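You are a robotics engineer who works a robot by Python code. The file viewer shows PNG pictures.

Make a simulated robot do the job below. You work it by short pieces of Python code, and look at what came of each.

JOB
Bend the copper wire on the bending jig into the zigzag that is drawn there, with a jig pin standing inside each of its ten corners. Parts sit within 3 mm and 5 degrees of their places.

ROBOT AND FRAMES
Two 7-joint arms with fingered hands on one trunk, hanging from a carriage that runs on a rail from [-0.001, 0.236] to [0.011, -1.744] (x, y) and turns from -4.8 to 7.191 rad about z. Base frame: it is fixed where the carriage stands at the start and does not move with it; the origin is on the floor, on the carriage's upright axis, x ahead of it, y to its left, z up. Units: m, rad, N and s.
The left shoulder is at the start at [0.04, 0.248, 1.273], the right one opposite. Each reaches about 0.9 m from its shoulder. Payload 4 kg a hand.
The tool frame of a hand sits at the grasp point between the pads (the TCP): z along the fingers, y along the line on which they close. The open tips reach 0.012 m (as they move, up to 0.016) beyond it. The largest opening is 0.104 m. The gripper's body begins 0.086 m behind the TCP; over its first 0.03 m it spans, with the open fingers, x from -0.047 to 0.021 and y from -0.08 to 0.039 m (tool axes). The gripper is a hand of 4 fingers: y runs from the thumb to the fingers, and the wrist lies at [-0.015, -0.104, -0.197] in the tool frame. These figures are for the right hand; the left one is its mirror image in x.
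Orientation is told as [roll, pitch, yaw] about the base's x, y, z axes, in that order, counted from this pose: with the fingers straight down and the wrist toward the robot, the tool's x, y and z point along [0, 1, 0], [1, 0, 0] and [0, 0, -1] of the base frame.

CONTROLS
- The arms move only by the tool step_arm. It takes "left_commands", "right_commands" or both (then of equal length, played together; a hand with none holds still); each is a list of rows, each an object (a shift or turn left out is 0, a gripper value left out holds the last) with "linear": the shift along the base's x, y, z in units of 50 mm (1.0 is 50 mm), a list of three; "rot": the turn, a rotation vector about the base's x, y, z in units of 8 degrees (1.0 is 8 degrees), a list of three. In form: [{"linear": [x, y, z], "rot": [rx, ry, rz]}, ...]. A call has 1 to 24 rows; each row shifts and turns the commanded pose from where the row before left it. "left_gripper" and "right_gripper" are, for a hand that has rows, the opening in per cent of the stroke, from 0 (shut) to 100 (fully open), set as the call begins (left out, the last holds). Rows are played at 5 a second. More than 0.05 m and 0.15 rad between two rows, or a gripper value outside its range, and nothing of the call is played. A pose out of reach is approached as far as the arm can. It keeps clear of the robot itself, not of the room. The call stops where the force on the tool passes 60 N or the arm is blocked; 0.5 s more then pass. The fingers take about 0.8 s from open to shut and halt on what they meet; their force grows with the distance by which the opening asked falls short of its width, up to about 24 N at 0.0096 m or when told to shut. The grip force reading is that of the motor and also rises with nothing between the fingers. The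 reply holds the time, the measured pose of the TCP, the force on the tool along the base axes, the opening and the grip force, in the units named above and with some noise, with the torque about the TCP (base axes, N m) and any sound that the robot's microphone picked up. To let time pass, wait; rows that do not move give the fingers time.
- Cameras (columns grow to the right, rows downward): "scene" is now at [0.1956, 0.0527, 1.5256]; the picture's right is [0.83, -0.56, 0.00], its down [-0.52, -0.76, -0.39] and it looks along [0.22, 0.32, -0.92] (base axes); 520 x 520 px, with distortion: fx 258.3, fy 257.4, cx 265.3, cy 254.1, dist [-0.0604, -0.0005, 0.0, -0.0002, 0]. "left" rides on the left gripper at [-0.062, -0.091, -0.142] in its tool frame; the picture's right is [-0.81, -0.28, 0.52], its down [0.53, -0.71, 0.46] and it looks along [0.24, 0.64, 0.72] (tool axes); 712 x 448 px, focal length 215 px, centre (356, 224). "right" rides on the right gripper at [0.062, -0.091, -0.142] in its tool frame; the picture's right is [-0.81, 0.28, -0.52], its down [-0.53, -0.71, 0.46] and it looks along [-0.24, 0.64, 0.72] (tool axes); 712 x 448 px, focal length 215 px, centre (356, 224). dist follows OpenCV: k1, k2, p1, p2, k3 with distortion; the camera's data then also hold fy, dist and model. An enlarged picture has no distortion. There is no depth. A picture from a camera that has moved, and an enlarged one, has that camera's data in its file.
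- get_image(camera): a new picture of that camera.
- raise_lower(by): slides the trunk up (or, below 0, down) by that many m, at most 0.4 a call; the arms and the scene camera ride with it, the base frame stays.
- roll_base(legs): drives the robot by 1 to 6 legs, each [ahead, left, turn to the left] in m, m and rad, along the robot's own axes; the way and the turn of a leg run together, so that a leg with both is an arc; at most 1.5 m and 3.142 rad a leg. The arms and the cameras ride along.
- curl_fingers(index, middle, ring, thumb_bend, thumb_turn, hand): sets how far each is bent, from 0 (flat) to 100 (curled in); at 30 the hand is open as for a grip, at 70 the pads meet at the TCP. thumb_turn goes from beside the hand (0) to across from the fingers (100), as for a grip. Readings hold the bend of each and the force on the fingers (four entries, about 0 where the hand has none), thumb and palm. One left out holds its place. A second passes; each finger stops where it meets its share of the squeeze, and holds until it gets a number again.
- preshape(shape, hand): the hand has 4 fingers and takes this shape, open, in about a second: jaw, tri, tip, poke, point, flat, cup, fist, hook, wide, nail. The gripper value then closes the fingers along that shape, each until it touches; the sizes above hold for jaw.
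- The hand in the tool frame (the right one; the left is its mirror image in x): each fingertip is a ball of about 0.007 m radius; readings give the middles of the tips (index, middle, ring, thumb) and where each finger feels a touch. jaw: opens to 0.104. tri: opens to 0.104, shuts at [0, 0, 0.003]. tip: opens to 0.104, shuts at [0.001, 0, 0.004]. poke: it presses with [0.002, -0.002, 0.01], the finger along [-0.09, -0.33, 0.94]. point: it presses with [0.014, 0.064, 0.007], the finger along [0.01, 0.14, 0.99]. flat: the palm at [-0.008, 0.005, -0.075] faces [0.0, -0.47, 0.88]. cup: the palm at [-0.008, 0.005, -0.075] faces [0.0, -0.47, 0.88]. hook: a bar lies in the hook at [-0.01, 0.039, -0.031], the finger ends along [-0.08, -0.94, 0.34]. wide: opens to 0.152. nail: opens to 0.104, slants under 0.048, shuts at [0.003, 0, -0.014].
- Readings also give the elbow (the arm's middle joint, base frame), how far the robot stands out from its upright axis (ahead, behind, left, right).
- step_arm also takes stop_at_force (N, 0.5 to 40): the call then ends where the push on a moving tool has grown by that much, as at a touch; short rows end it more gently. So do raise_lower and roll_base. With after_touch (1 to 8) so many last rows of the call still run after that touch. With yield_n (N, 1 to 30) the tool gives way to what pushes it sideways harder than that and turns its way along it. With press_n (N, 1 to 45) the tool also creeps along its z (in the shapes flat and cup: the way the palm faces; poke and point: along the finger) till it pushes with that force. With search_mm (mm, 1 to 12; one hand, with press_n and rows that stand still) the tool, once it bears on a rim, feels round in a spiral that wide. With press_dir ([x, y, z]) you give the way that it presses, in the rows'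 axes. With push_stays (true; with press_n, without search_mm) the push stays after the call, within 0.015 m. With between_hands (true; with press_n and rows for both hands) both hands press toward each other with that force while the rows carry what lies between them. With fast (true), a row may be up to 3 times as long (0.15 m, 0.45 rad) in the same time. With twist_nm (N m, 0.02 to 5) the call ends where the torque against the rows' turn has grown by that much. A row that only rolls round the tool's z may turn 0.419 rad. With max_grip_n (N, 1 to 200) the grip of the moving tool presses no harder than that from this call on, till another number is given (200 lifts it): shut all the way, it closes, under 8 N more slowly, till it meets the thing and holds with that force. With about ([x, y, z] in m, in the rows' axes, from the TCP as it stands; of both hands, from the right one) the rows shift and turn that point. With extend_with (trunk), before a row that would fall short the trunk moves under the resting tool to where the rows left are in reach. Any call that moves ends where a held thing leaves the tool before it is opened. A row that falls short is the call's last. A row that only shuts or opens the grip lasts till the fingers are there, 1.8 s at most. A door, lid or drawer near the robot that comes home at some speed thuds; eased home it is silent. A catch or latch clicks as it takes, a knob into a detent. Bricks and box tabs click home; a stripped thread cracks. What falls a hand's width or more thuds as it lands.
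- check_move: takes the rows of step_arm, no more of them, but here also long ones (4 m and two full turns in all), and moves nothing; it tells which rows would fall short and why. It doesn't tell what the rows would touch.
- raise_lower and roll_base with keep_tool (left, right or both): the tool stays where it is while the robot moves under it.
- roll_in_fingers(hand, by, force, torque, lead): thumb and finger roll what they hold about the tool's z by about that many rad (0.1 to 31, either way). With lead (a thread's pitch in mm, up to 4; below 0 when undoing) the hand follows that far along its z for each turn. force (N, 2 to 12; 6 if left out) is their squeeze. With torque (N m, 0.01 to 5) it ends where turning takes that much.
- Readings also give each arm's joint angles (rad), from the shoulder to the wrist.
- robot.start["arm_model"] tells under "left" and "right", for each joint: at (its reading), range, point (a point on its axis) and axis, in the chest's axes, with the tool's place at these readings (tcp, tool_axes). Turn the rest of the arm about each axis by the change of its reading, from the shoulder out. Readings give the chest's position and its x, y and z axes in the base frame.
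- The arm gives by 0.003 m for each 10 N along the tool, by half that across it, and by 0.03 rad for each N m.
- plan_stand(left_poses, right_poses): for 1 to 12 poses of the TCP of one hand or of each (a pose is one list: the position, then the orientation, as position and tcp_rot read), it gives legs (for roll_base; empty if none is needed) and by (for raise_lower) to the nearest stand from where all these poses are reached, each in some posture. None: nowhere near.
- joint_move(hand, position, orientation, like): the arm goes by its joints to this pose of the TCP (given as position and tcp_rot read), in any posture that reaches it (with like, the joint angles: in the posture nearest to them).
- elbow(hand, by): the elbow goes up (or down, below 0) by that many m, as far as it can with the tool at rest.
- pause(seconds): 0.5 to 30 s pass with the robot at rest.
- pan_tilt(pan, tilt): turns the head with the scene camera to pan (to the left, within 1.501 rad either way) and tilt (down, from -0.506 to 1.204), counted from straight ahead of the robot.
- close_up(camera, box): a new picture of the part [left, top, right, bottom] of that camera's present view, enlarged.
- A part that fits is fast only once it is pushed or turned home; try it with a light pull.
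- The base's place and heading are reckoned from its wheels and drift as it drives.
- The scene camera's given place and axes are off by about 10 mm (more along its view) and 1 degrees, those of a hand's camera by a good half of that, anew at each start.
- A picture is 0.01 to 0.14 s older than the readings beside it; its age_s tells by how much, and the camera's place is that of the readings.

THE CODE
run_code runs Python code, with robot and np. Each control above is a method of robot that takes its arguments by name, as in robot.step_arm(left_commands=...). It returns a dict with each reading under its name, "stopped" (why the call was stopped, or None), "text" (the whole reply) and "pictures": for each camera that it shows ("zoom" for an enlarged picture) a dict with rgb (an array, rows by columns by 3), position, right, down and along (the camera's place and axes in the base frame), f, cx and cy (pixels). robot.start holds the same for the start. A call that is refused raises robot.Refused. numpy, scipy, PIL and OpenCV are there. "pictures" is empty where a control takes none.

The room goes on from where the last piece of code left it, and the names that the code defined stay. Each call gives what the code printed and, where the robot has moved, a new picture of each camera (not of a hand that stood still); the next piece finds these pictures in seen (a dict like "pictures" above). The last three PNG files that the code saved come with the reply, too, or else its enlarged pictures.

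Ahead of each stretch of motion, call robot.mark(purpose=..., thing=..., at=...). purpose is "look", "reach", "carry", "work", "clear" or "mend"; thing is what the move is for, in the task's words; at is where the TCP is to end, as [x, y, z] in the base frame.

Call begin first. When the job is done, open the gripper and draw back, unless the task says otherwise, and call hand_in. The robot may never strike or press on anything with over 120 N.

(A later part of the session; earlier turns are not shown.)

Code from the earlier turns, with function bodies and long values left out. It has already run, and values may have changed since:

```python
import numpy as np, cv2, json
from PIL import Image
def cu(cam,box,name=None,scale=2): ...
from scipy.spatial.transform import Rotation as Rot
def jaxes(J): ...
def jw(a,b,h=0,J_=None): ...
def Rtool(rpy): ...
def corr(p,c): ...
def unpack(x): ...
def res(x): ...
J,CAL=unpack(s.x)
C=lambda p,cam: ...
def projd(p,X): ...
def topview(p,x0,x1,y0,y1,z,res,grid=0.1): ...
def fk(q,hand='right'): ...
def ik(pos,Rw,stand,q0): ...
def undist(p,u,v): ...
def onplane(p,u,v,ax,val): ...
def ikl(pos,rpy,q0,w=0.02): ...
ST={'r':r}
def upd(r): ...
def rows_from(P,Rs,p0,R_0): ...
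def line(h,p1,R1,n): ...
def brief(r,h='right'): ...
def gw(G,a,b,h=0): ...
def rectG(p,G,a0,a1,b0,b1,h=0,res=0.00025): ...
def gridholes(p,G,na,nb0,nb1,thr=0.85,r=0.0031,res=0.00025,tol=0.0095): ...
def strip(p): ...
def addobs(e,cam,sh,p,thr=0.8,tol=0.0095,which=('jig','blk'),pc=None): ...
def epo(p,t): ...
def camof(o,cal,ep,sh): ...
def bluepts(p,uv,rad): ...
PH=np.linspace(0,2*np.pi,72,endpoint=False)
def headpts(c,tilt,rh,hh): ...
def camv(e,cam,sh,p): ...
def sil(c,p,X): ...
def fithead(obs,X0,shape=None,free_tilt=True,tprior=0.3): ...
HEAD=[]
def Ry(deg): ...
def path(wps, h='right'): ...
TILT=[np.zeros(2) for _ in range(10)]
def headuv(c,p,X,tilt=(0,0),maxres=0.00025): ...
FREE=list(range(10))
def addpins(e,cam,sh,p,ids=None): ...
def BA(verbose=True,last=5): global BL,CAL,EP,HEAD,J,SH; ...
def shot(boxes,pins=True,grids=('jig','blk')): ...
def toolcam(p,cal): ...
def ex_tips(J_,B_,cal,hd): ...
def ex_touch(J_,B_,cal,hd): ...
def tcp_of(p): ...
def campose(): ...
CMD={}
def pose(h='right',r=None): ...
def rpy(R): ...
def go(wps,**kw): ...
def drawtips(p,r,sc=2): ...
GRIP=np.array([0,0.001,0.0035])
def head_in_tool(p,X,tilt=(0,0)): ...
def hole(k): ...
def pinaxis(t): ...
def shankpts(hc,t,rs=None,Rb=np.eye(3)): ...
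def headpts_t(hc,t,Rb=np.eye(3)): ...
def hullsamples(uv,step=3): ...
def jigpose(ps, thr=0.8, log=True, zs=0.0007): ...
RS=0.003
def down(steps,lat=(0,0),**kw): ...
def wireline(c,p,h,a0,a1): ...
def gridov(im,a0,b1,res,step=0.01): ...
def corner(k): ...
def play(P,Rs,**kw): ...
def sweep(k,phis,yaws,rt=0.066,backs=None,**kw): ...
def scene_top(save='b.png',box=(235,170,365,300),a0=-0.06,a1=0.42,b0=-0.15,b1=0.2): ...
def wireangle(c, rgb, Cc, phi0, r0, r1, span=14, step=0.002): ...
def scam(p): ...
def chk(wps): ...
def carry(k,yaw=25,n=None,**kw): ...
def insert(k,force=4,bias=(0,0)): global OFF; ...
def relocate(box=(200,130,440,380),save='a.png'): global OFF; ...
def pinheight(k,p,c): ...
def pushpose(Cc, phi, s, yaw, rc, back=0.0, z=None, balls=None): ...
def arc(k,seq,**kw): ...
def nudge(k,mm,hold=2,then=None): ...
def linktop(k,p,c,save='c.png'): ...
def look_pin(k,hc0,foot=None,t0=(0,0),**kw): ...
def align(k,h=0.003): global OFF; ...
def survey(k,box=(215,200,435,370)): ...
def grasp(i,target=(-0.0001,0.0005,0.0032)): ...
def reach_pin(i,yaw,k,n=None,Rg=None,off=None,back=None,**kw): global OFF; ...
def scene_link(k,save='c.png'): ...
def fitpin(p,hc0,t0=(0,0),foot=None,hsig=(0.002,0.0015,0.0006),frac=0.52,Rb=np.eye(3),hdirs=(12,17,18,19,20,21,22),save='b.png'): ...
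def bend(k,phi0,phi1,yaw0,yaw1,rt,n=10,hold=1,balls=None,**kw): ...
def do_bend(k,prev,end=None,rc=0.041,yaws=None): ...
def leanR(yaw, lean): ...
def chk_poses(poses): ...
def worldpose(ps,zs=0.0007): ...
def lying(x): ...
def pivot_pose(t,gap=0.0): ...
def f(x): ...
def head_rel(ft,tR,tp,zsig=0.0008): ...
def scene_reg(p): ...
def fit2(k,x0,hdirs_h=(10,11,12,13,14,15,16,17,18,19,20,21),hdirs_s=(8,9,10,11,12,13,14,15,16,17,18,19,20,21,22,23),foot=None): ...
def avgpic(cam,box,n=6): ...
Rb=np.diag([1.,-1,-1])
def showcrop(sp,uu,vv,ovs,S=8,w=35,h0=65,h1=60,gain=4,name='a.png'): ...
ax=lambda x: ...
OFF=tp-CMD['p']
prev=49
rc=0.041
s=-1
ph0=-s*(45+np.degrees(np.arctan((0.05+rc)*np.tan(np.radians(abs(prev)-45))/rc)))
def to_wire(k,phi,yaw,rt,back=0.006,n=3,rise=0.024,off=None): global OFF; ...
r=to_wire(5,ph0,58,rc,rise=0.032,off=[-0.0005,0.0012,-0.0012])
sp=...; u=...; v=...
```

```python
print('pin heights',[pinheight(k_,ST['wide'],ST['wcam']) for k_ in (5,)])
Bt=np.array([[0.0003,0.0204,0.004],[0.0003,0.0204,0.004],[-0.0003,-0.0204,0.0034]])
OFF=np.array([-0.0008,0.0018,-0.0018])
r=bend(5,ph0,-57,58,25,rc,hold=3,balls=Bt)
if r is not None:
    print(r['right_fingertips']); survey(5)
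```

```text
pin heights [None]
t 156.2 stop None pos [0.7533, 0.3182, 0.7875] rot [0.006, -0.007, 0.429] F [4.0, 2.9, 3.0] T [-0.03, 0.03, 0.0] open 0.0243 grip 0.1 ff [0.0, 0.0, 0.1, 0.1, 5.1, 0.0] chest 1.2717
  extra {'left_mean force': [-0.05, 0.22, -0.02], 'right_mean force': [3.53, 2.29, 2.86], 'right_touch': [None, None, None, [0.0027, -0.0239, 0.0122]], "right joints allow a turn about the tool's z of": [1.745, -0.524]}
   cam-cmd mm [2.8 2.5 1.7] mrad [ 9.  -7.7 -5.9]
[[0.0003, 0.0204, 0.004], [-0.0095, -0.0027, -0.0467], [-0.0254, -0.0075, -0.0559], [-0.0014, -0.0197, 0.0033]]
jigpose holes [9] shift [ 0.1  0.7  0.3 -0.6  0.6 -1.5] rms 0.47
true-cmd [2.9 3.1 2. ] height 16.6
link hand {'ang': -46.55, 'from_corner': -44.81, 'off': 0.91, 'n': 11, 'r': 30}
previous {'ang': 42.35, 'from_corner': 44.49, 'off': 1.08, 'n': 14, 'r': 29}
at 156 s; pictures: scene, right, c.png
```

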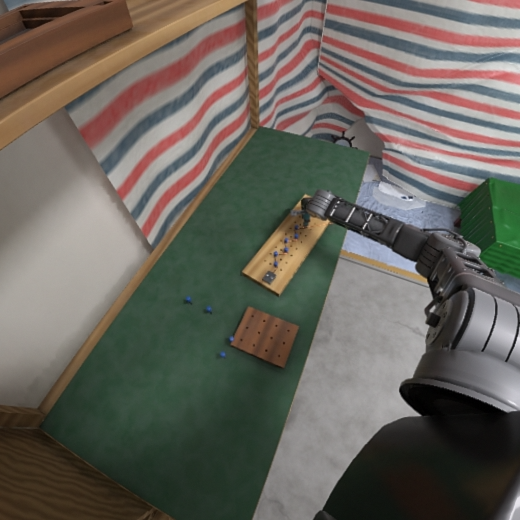

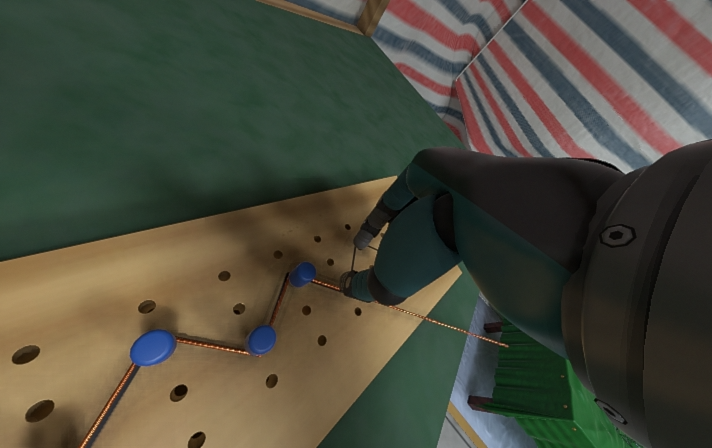

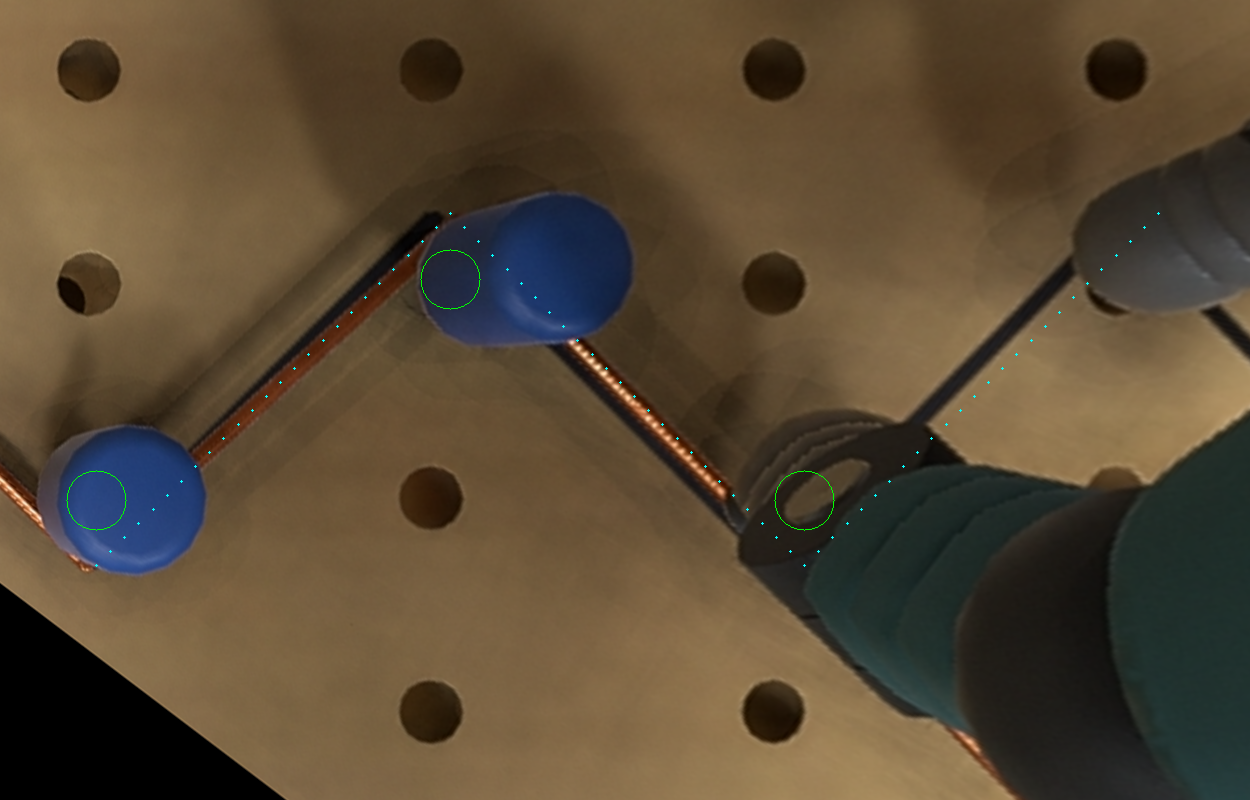

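```python
w2=cu('right',[280,220,560,400]); tp,tR,cams=jigpose([ST['wide'],w2],thr=0.75); c2=cams[1]
for r0_,r1_ in [(0.012,0.035),(0.06,0.1),(0.1,0.15),(0.15,0.24)]:
    try: print(r0_,r1_,wireangle(c2,w2['rgb'],corner(5),-46,r0_,r1_))
    except Exception as ex: print(ex)
Image.fromarray(w2['rgb']).resize((1424,896),Image.BICUBIC).save('a.png')
u,v=projd(scam(robot.get_image(camera='scene')['pictures']['scene']),hole(6)+[0.03,-0.06,0.0])[0]
sp=cu('scene',[int(u-50),int(v-50),int(u+50),int(v+50)]); Image.fromarray(sp['rgb']).resize((1040,1040),Image.BICUBIC).save('b.png')
```

```text
jigpose holes [9, 6] shift [ 0.1  0.6  0.3 -0.8  0.9 -1.5] rms 0.46
0.012 0.035 {'ang': -45.69, 'from_corner': -44.36, 'off': 0.63, 'n': 8, 'r': 27}
0.06 0.1 {'ang': -42.46, 'from_corner': -45.39, 'off': -4.52, 'n': 12, 'r': 88}
0.1 0.15 {'ang': -45.39, 'from_corner': -45.13, 'off': 0.55, 'n': 25, 'r': 124}
0.15 0.24 {'ang': -45.15, 'from_corner': -45.16, 'off': -0.03, 'n': 42, 'r': 191}
at 156 s; pictures: a.png, b.png
```

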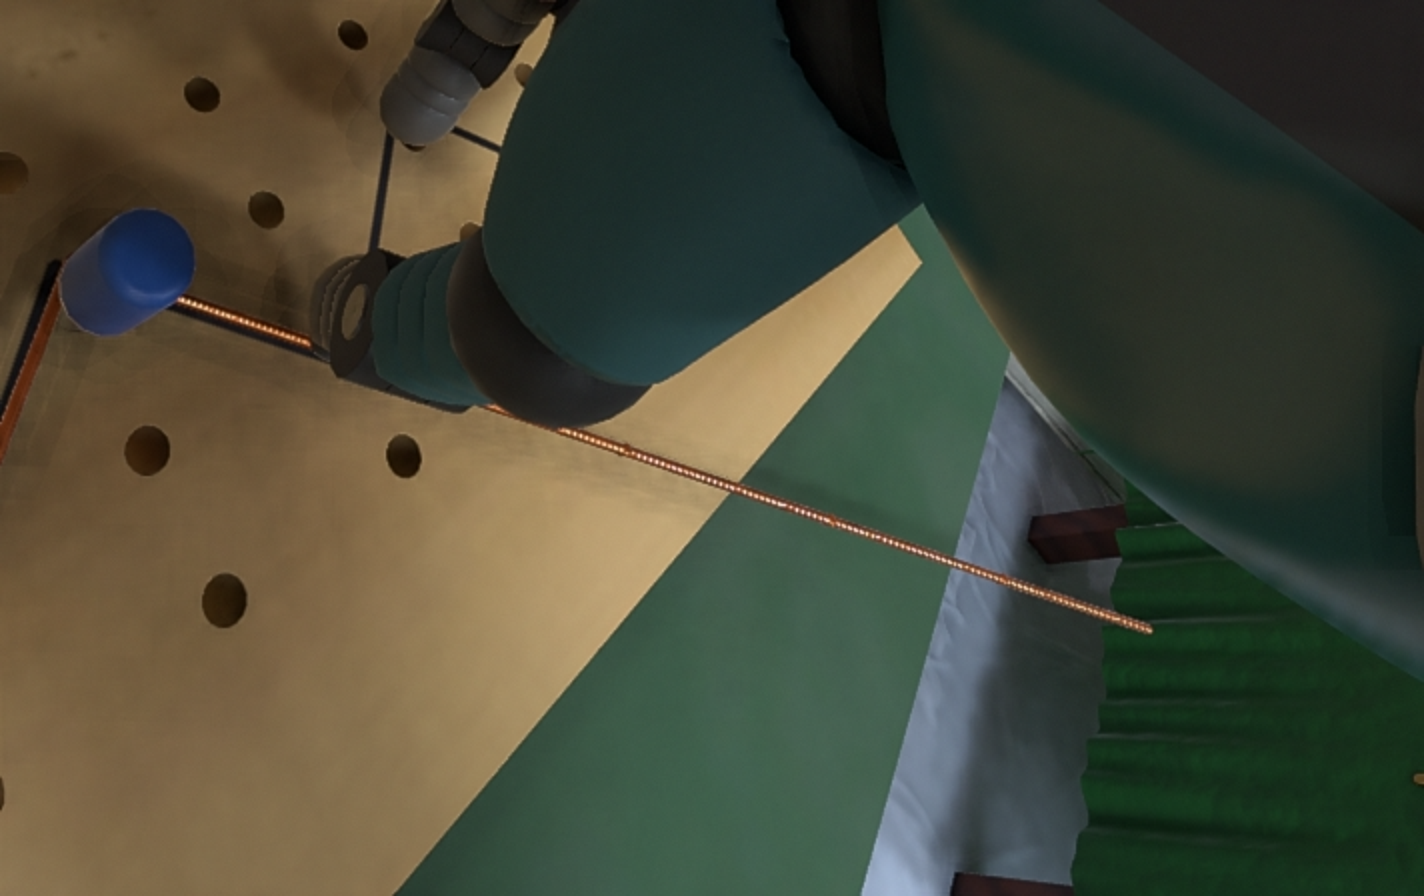

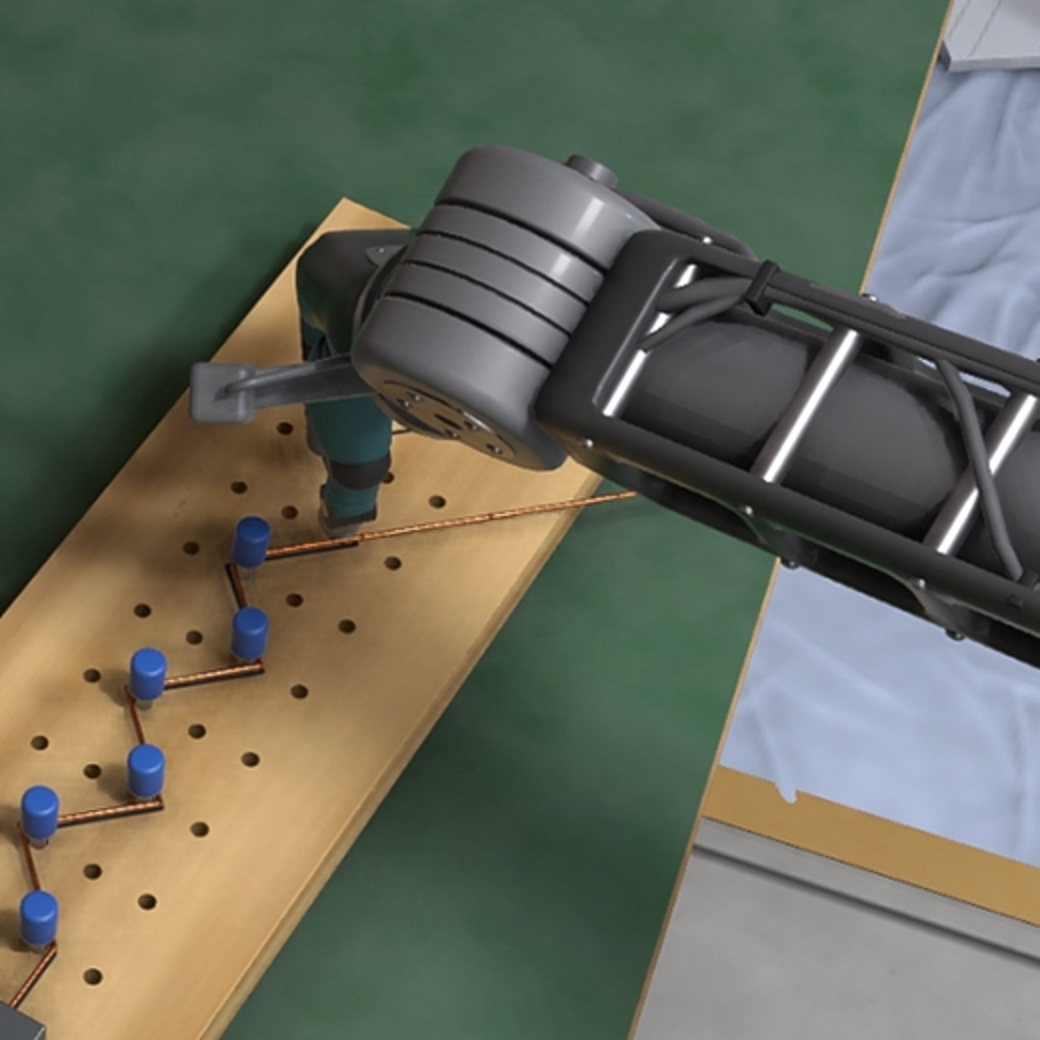

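```python
def nudge(k,mm,hold=2,then=None,dz=0.0):
    s=1 if k%2==0 else -1; ex,ey=jaxes(J); n=(-ex+s*ey)/np.sqrt(2); p=CMD['p'].copy(); z=np.array([0,0,dz*0.001])
    P=[p+n*mm*0.0006+z*0.8,p+n*mm*0.001+z]+[p+n*mm*0.001+z]*hold
    return play(P,[CMD['R']]*len(P))
def tailangle(k,box=(280,220,560,400)):
    s=1 if k%2==0 else -1
    w1=cu('right',[215,200,435,370]); w2=cu('right',list(box)); tp,tR,cams=jigpose([w1,w2],thr=0.75); L=0.05*(10-k)
    print('height',round((tp-J['o'])[2]*1000,1),'true-cmd',np.round((tp-CMD['p'])*1000,1))
    print(' link',wireangle(cams[0],w1['rgb'],corner(k),46*s,0.010,0.036))
    if L>0.09: print(' tail',wireangle(cams[1],w2['rgb'],corner(k),46*s,min(0.1,L-0.04),L-0.004))
    linktop(k,w1,cams[0])
r=nudge(5,3.0,hold=2,dz=-1.5); tailangle(5)
```

```text
t 157.1 stop None pos [0.7501, 0.3164, 0.7862] rot [0.006, -0.007, 0.429] F [3.9, 2.0, 5.2] T [-0.02, 0.04, -0.02] open 0.0266 grip 0.1 ff [0.0, 0.1, 0.0, 0.0, 6.1, 0.0] chest 1.2717
  extra {'left_mean force': [-0.11, -0.22, 0.38], 'right_mean force': [4.25, 1.59, 4.6], 'right_touch': [None, None, None, [0.004, -0.0239, 0.0113]], "right joints allow a turn about the tool's z of": [1.745, -0.524]}
   cam-cmd mm [3.1 1.6 2.8] mrad [ 8.8 -7.6 -8. ]
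jigpose holes [9, 5] shift [ 0.5  1.4  0.5 -1.5  0.5  0.1] rms 0.58
height 16.4 true-cmd [3.6 3.  3.3]
 link {'ang': -51.0, 'from_corner': -49.7, 'off': 0.58, 'n': 8, 'r': 26}
 tail {'ang': -51.14, 'from_corner': -51.09, 'off': 0.14, 'n': 73, 'r': 173}
at 157 s; pictures: scene, c.png
```

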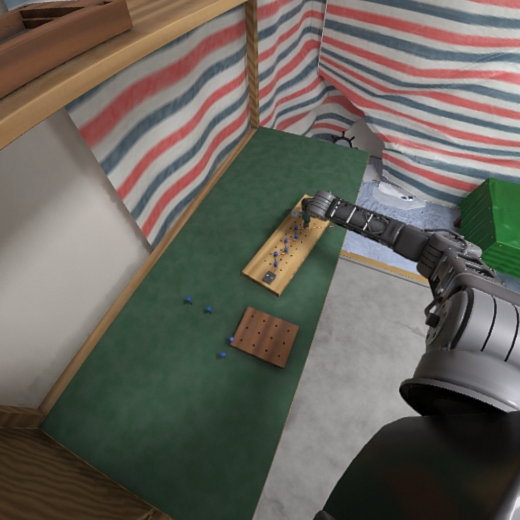

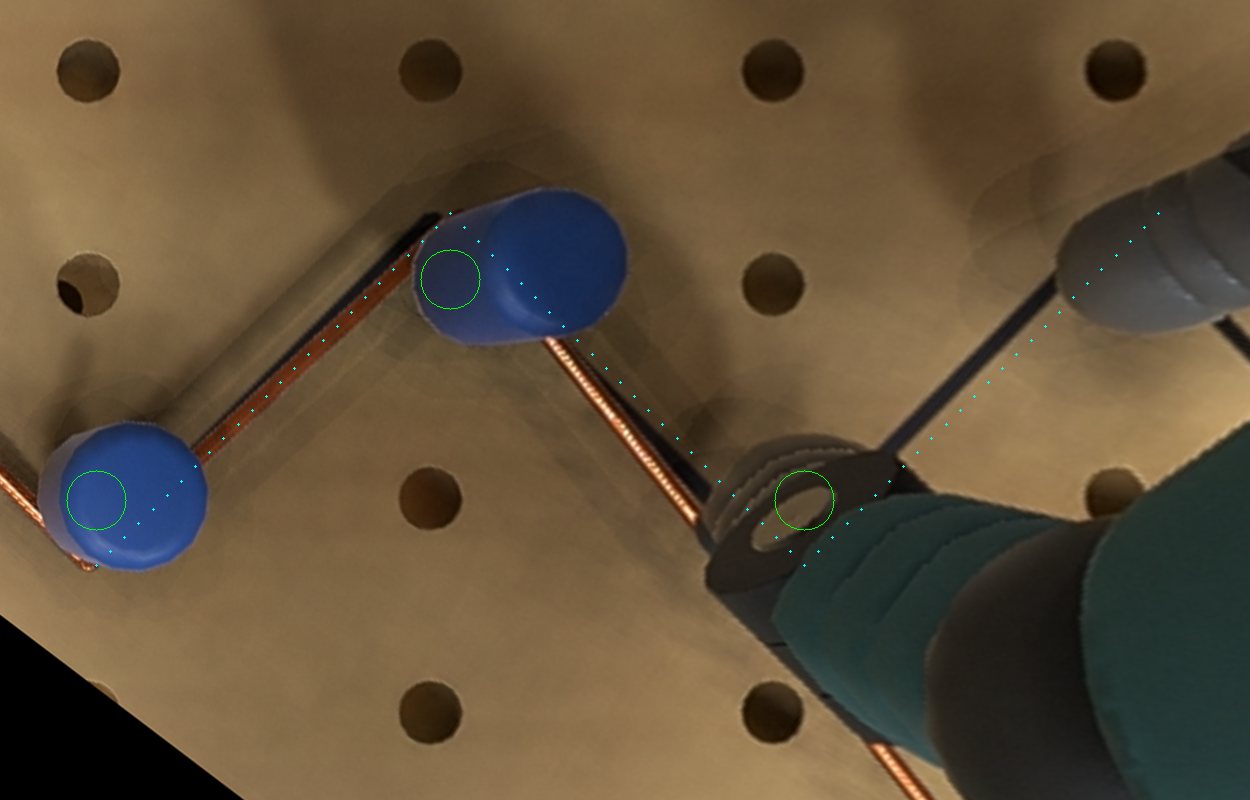

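```python
def chk_seq(seq):
    rows=[]; p,R=CMD['p'],CMD['R']
    for q,Rq in seq:
        rows.append(dict(linear=[float(v_) for v_ in (q-p)/0.05],rot=[float(v_) for v_ in Rot.from_matrix(Rq@R.T).as_rotvec()/np.radians(8)])); p,R=q,Rq
    return robot.check_move(right_commands=rows)['text']
for k_ in range(6,10):
    s=1 if k_%2==0 else -1
    ins=[(hole(k_)+[0,0,0.08],Ry(25)),(hole(k_)+[0,0,0.02],Ry(25))]
    print(k_,'insert',chk_seq(ins).split('right fingertips')[0][:400])
    yy=(16,50) if s>0 else ((58,25) if k_<9 else (25,25))
    sw=[pushpose(corner(k_),-s*54+t*s*(54+52),s,yy[0]+t*(yy[1]-yy[0]),0.041) for t in np.linspace(0,1,6)]
    sw=[(sw[0][0]+[0,0,0.03],sw[0][1])]+sw+[(sw[-1][0]+[0,0,0.04],sw[-1][1])]
    print(k_,'bend',chk_seq(sw).split('right fingertips')[0][:600])
```

```text
6 insert every row is in reach

6 bend every row is in reach

7 insert every row is in reach

7 bend every row is in reach

8 insert every row is in reach

8 bend every row is in reach

9 insert every row is in reach

9 bend right hand would fall short: row 2, 3, 4, 5 (row 2: the arm is stretched; short by 0.031 m and 0.0 rad; another posture of the arm reaches the last pose; with extend_with the robot looks for a place from which the rows are in reach)
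at 157 s; pictures: scene
```

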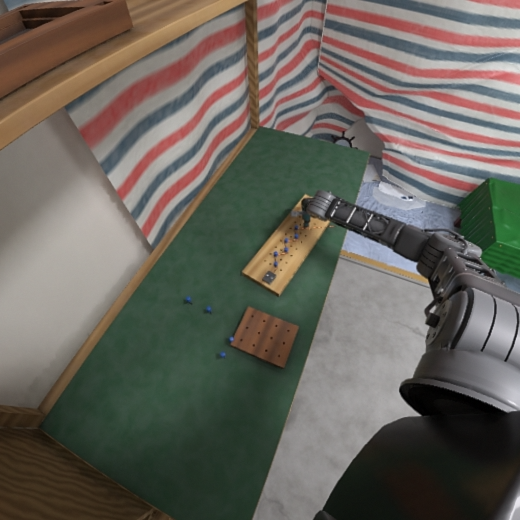

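```python
print(GRIP,FREE,{i:np.round(HEAD[i],4) for i in FREE})
i=1; k=6; Rg=Ry(45); OFF=np.array([-0.0005,0.0012,-0.0012])
tg=HEAD[i]-Rg@GRIP-OFF; p0_=CMD['p'].copy()
robot.mark(purpose='reach',thing='jig pin for corner 7',at=[float(v_) for v_ in tg+OFF])
d=tg-p0_; d[2]=0; L=np.linalg.norm(d); u_=d/L; ex,ey=jaxes(J); nb=-(-ex-ey)/np.sqrt(2)
a0=p0_+0.009*nb+[0,0,0.006]; a=p0_+0.010*nb; a[2]=0.824-OFF[2]; b=tg+[0,0,0.045]
wps=[(a0,CMD['R'],2),(a,CMD['R'],2),(b-0.012*u_,Rg,int(np.ceil(L/0.038))),(b,Rg,1)]
print(chk_seq([(w[0],w[1]) for w in wps]+[(tg,Rg)])[:200])
if chk(wps):
    r=go(wps)
    r=upd(robot.preshape(shape='tri',hand='right')); brief(r)
    scene_link(5)
```

```text
[0.     0.001  0.0035] [0, 1, 4, 5] {0: array([0.3015, 0.5581, 0.7819]), 1: array([0.2984, 0.4812, 0.7819]), 4: array([0.2435, 0.3738, 0.7817]), 5: array([0.1941, 0.3764, 0.7819])}
every row is in reach
right fingertips at the last pose, as now bent (base frame): [[0.313, 0.493, 0.781], [0.304, 0.471, 0.832], [0.312, 0.456, 0.841], [0.284, 0.465, 0.782]]
t 161.1 stop None pos [0.2968, 0.4802, 0.8301] rot [-0.001, -0.004, 0.779] F [0.0, -0.4, 0.1] T [0.0, 0.01, -0.01] open 0.0252 grip 0.0 ff [0.0, 0.1, 0.0, 0.1, 0.1, 0.0] chest 1.2725
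  extra {"right joints allow a turn about the tool's z of": [1.222, -4.363]}
   cam-cmd mm [-2.3  1.9 -2. ] mrad [ 1.8 -5.5 -6.6] read-cmd [-1.4  0.9 -1.5]
t 162.0 stop None pos [0.2988, 0.4802, 0.8299] rot [-0.001, -0.004, 0.779] F [0.2, 0.8, 0.5] T [-0.01, 0.01, -0.01] open 0.0945 grip 0.0 ff [0.1, 0.1, 0.0, 0.0, 0.0, 0.0] chest 1.2725
scene holes 26 [0.1 0.2] link {'ang': -51.8, 'from_corner': -54.05, 'off': -1.27, 'n': 11, 'r': 32} tail {'ang': -51.36, 'from_corner': -52.7, 'off': -1.78, 'n': 20, 'r': 76}
at 162 s; pictures: scene, right, c.png
```

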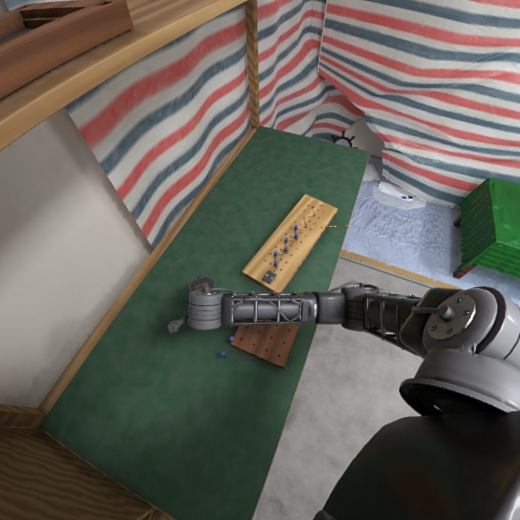

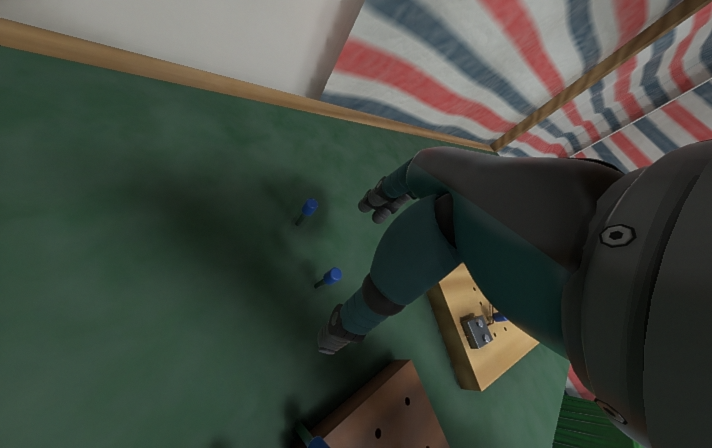

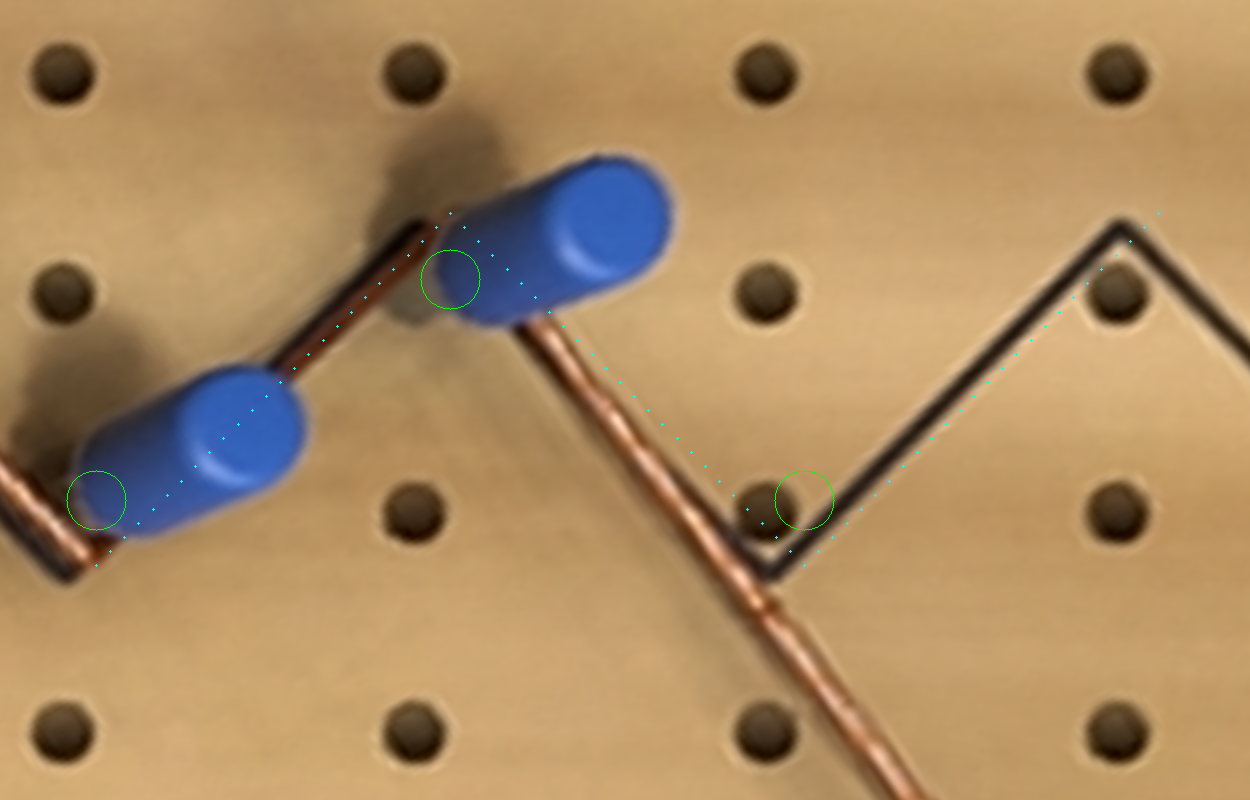

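```python
cp,cR=campose(); print('cam-cmd',np.round((cp-CMD['p'])*1000,1))
OFF=np.array([-0.0012,0.0014,-0.0014]); tg=HEAD[i]-Rg@GRIP-OFF
r=go([(tg+[0,0,0.028],Rg,2),(tg+[0,0,0.005],Rg,2),(tg,Rg,1),(tg,Rg,1)],right_gripper=30)
ft=cu('right',[305,215,395,305]); o=head_in_tool(ft,HEAD[i],TILT[i]); ST['hit']=o
print('head in tool',None if o is None else [np.round(v_*1000,1) for v_ in o]); print(r['right_fingertips'])
Image.fromarray(drawtips(ft,r)[100:800,300:1200]).save('a.png')
```

```text
cam-cmd [-1.3  2.  -1.6]
t 166.0 stop None pos [0.2988, 0.4794, 0.7856] rot [-0.001, -0.004, 0.779] F [0.0, 0.0, -0.5] T [-0.01, -0.04, -0.04] open 0.0309 grip 0.2 ff [0.1, 0.0, 0.1, 0.0, 0.0, 0.0] chest 1.2725
  extra {"right joints allow a turn about the tool's z of": [1.571, -4.189]}
   cam-cmd mm [-0.9  1.4 -0.7] mrad [ 2.9 -4.3 -4.7] read-cmd [-0.1  0.3 -1.2]
head in tool [array([-0.3,  1.2,  4.2]), array([0.3, 0.3, 2.9]), array([299.1, 481.1, 781.9])]
[[0.0089, 0.02, 0.0045], [-0.0089, 0.0213, 0.0032], [-0.0254, -0.0075, -0.0559], [-0.0005, -0.0225, 0.0035]]
at 166 s; pictures: scene, right, a.png
```

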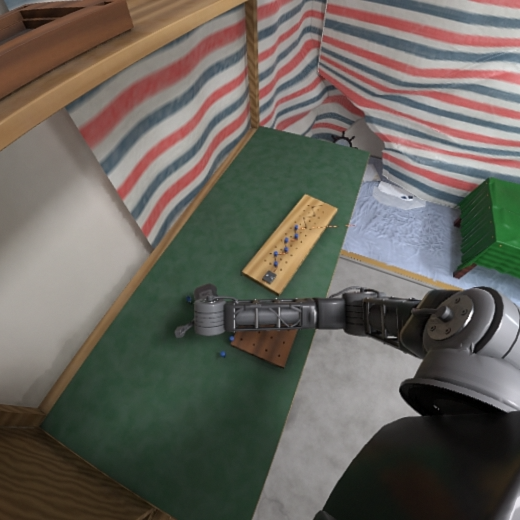

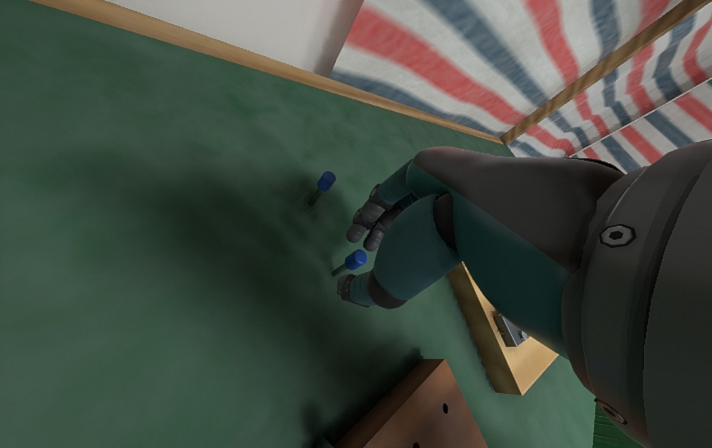

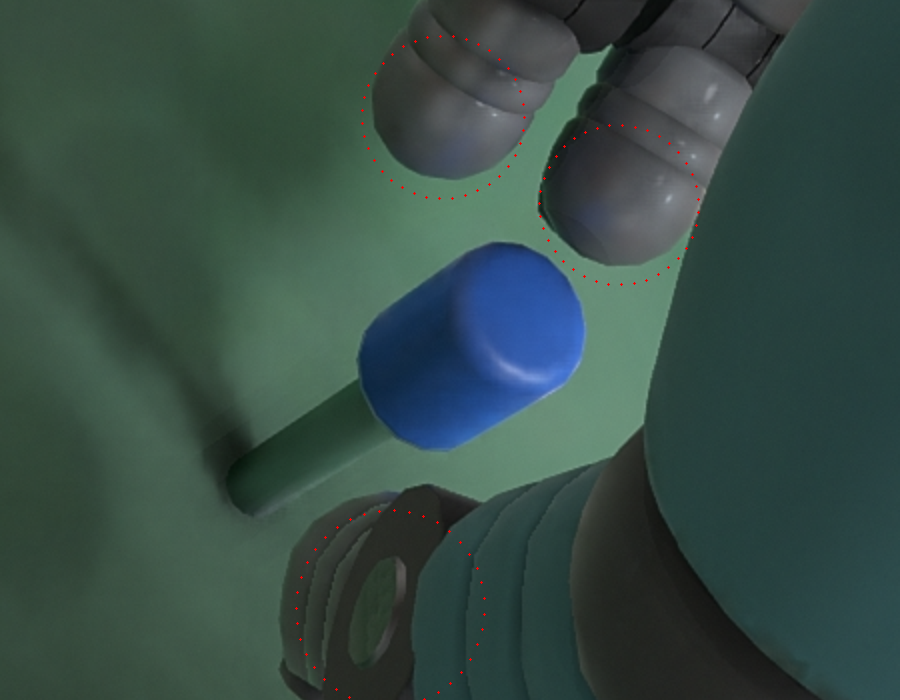

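```python
if grasp(1):
    OFF=np.array([-0.0005,0.0012,-0.0012]); e=carry(6)
```

```text
correction [0. 0. 0.]
t 167.9 stop None pos [0.2989, 0.4793, 0.7856] rot [-0.001, -0.004, 0.779] F [0.3, -0.4, 0.2] T [0.0, -0.02, -0.03] open 0.0057 grip 7.2 ff [4.2, 5.2, 0.0, 0.0, 6.3, 0.0] chest 1.2725
  extra {'left_mean force': [0.11, -0.04, -0.01], 'right_mean force': [-0.07, 0.14, 0.02], 'right_touch': [[0.0045, 0.0047, 0.0045], [-0.0047, 0.007, 0.0045], None, [-0.001, -0.005, 0.0034]], "right joints allow a turn about the tool's z of": [1.571, -4.189]}
   cam-cmd mm [-0.9  1.4 -0.7] mrad [ 2.8 -4.2 -4.7] read-cmd [ 0.   0.2 -1.2]
touch [[0.0045, 0.0047, 0.0045], [-0.0047, 0.007, 0.0045], None, [-0.001, -0.005, 0.0034]] ok True
t 172.4 stop None pos [0.7394, 0.3085, 0.8233] rot [0.006, -0.006, 0.434] F [-0.9, -0.6, -0.2] T [0.01, 0.01, -0.02] open 0.0037 grip 10.4 ff [5.2, 7.0, 0.0, 0.1, 8.5, 0.0] chest 1.2713
  extra {'right_touch': [[0.0042, 0.0034, 0.0047], [-0.0051, 0.0068, 0.0045], None, [0.0, -0.0054, 0.0035]], "right joints allow a turn about the tool's z of": [1.92, -0.698]}
   cam-cmd mm [ 1.4  0.6 -0.9] mrad [ 6.2 -4.7 -1.9] read-cmd [ 2.5 -0.4 -1.2]
touch [[0.0042, 0.0034, 0.0047], [-0.0051, 0.0068, 0.0045], None, [0.0, -0.0054, 0.0035]]
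jigpose holes [7] shift [-0.3  1.3 -0.3 -0.   0.  -0.2] rms 0.35
pin head [-0.17  1.19  3.46] tilt [ 0.8 -1.7] tip [4.100e-01 1.000e-02 4.344e+01] median res 0.08
tip-hole world mm [1.67 1.34 9.07] axis deg [-1.6  0.4] true-cmd [ 1.1  1.9 -1.2]
at 172 s; pictures: scene, right, b.png
```

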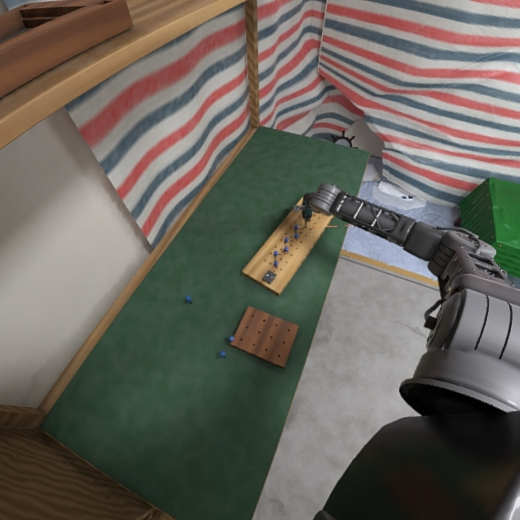

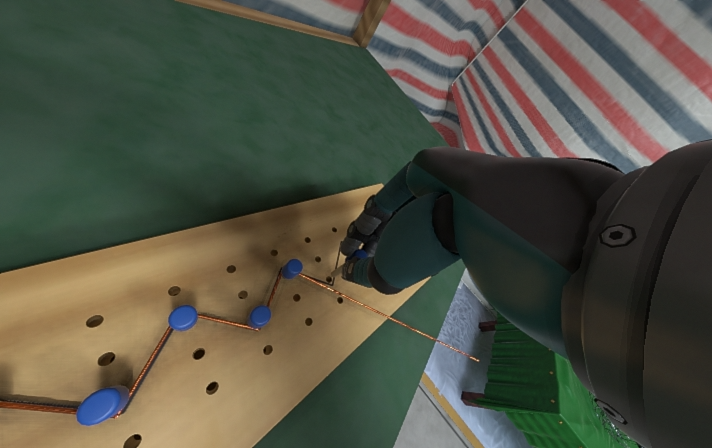

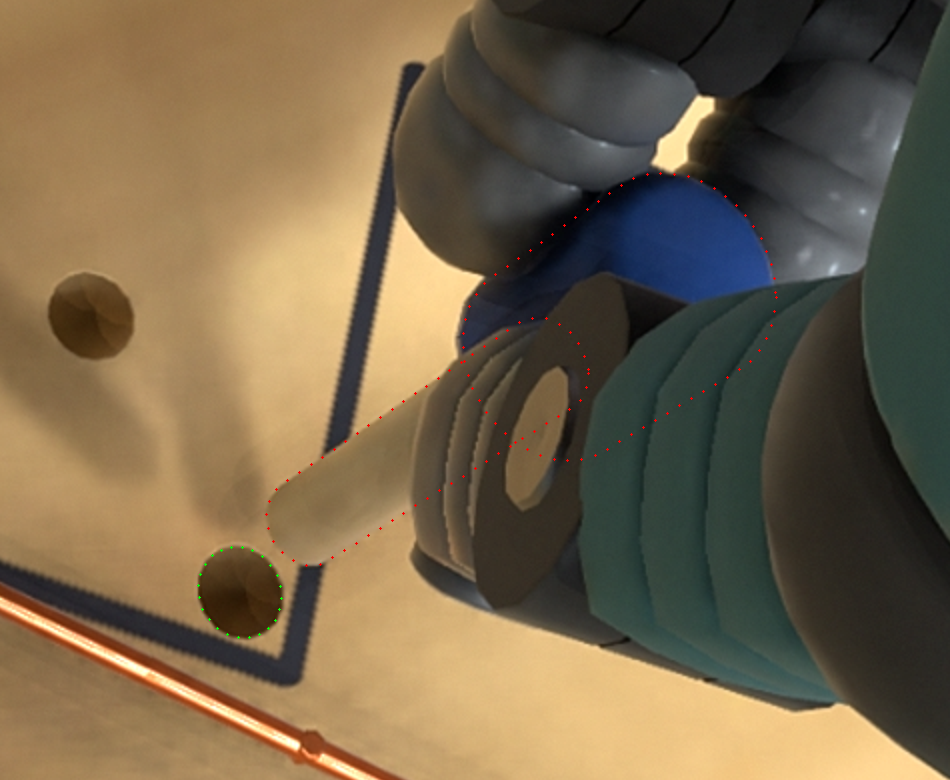

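```python
d=insert(6)
```

```text
t 174.1 stop stopped in row 6 (right hand): the force on the tool changed by as much as was asked; the commanded pose now lies on the row's line, as far along as the tool got pos [0.7364, 0.3092, 0.8147] rot [-0.008, -0.023, 0.435] F [0.9, 0.5, -0.2] T [-0.01, -0.01, 0.03] open 0.0037 grip 10.2 ff [5.3, 7.4, 0.1, 0.0, 8.7, 0.1] chest 1.2712
  extra {'right_touch': [[0.0052, 0.0043, 0.0047], [-0.0049, 0.0056, 0.0041], None, [0.0003, -0.005, 0.0032]], "right joints allow a turn about the tool's z of": [2.094, -0.698], 'stopped in row 6 (right hand)': "the force on the tool changed by as much as was asked; the commanded pose now lies on the row's line, as far along as the tool got"}
   cam-cmd mm [ 0.1  1.8 27.2] mrad [ 9.3  2.1 -3.3]
depth mm -0.5 touch [[0.0052, 0.0043, 0.0047], [-0.0049, 0.0056, 0.0041], None, [0.0003, -0.005, 0.0032]]
at 174 s; pictures: scene, right, a.png
```

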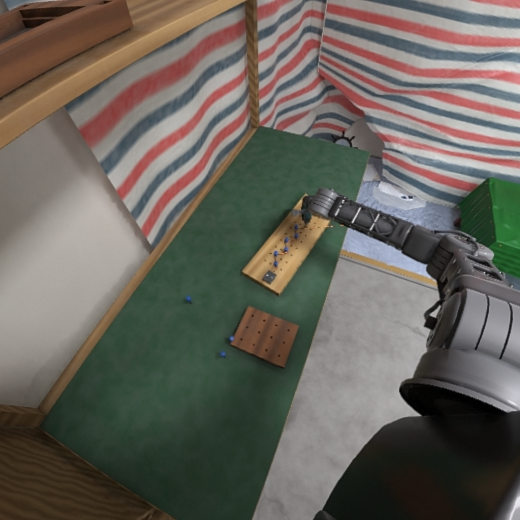

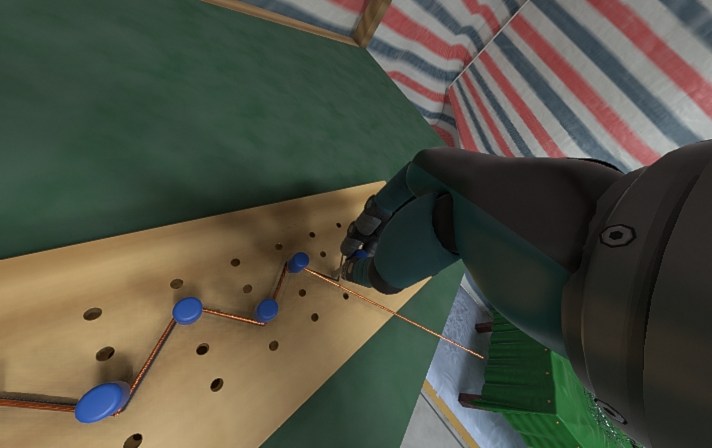

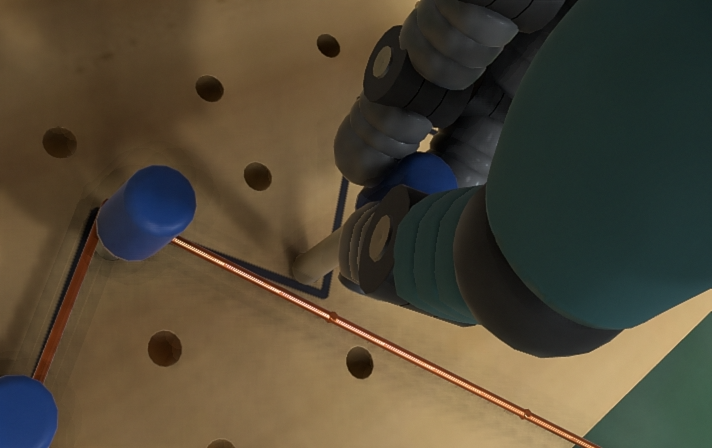

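```python
e=look_pin(6,ST['hc'],t0=(ST['axv'][0],ST['axv'][1]))
u,v=projd(scam(robot.get_image(camera='scene')['pictures']['scene']),hole(6)+[0,0,0.01])[0]
sp=avgpic('scene',[int(u-24),int(v-24),int(u+24),int(v+24)],4); cs=scene_reg(sp)
uu,vv=projd(cs,hole(6)+[0,0,0.012])[0].astype(int)
hcw=ST['tp']+ST['tR']@ST['hc']; aw=ST['tR']@ST['axv']; t_=np.array([aw[0],-aw[1]])
ring=hole(6)+np.c_[0.0032*np.cos(PH),0.0032*np.sin(PH),0*PH]
showcrop(sp,uu,vv,[(shankpts(hcw,t_,RS,Rb),(255,0,0)),(ring,(0,255,0))],gain=2.5,h0=50,h1=45)
print(CMD['p'],ST['cp'][0],ST['r']['right_position'],ST['tp'])
```

```text
jigpose holes [7] shift [ 0.6  0.7 -0.2 -0.4  0.   0.7] rms 0.28
pin head [-0.43  1.27  3.45] tilt [ 0.8 -3.4] tip [ 0.15 -1.08 43.38] median res 0.08
tip-hole world mm [-1.63  0.03  0.29] axis deg [-1.9 -0.6] true-cmd [ 0.7  2.5 -1.4]
scene holes 10 rms 0.4
[0.73398644 0.30781711 0.81591804] [0.73408579 0.30962222 0.81464235] [0.7364, 0.3092, 0.8147] [0.73466402 0.31032624 0.81447703]
at 174 s; pictures: b.png, a.png
```

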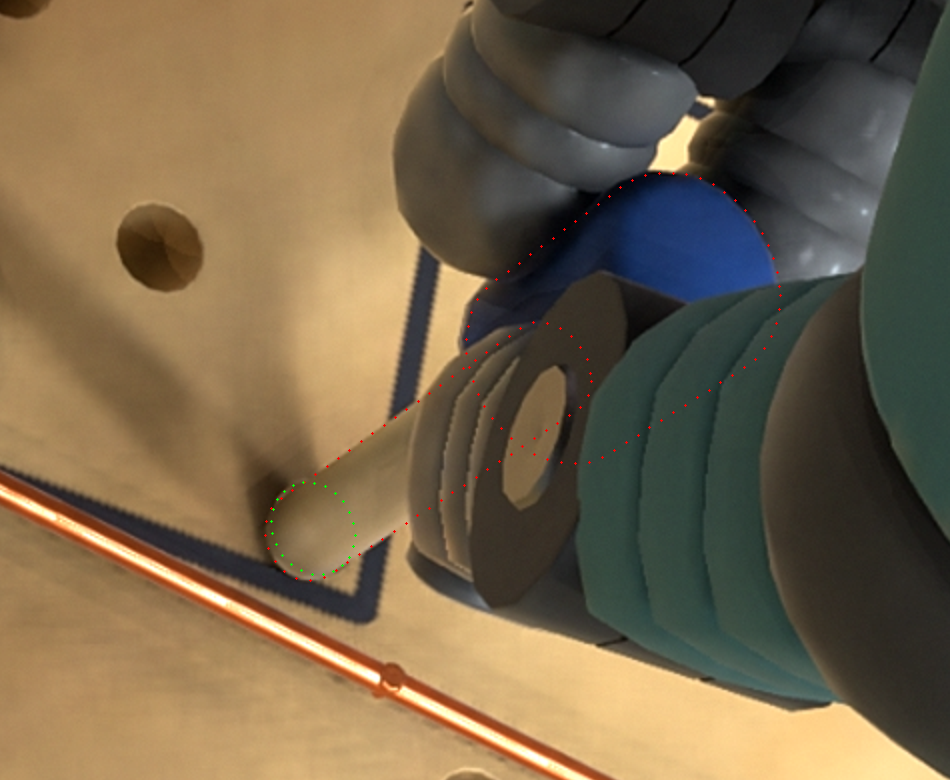

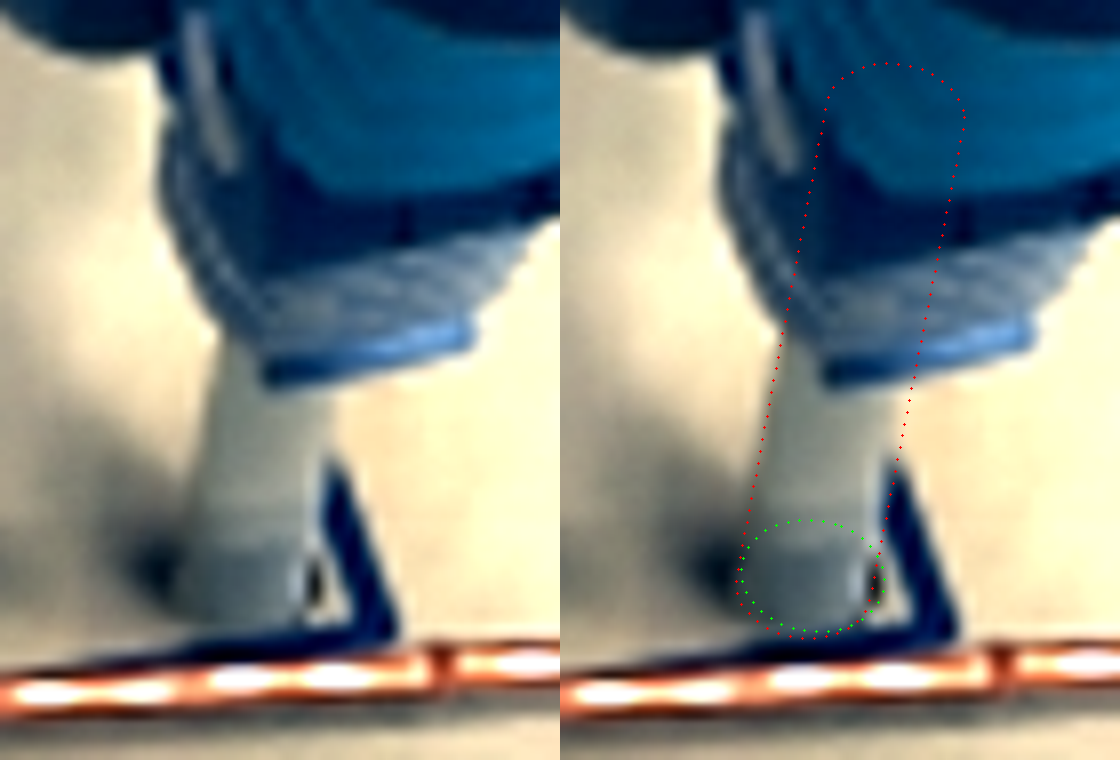

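```python
ST['e']=ST['e'].copy(); ST['e'][2]=0.0032
d=insert(6,bias=(0,-0.0003))
```

```text
t 176.7 stop stopped in row 10 (right hand): the force on the tool changed by as much as was asked; the commanded pose now lies on the row's line, as far along as the tool got pos [0.7351, 0.3079, 0.7928] rot [-0.017, -0.058, 0.431] F [0.0, -0.2, 2.0] T [-0.02, -0.02, 0.01] open 0.0037 grip 10.4 ff [4.7, 7.8, 0.1, 0.0, 9.1, 0.0] chest 1.2712
  extra {'right_touch': [[0.0051, 0.0035, 0.0042], [-0.0044, 0.006, 0.0054], None, [0.0003, -0.0052, 0.0032]], "right joints allow a turn about the tool's z of": [1.92, -0.698], 'stopped in row 10 (right hand)': "the force on the tool changed by as much as was asked; the commanded pose now lies on the row's line, as far along as the tool got"}
   cam-cmd mm [-0.5  1.9  5. ] mrad [ 5.4  0.8 -2.2]
depth mm 21.4 touch [[0.0051, 0.0035, 0.0042], [-0.0044, 0.006, 0.0054], None, [0.0003, -0.0052, 0.0032]]
at 177 s; pictures: scene, right, a.png
```

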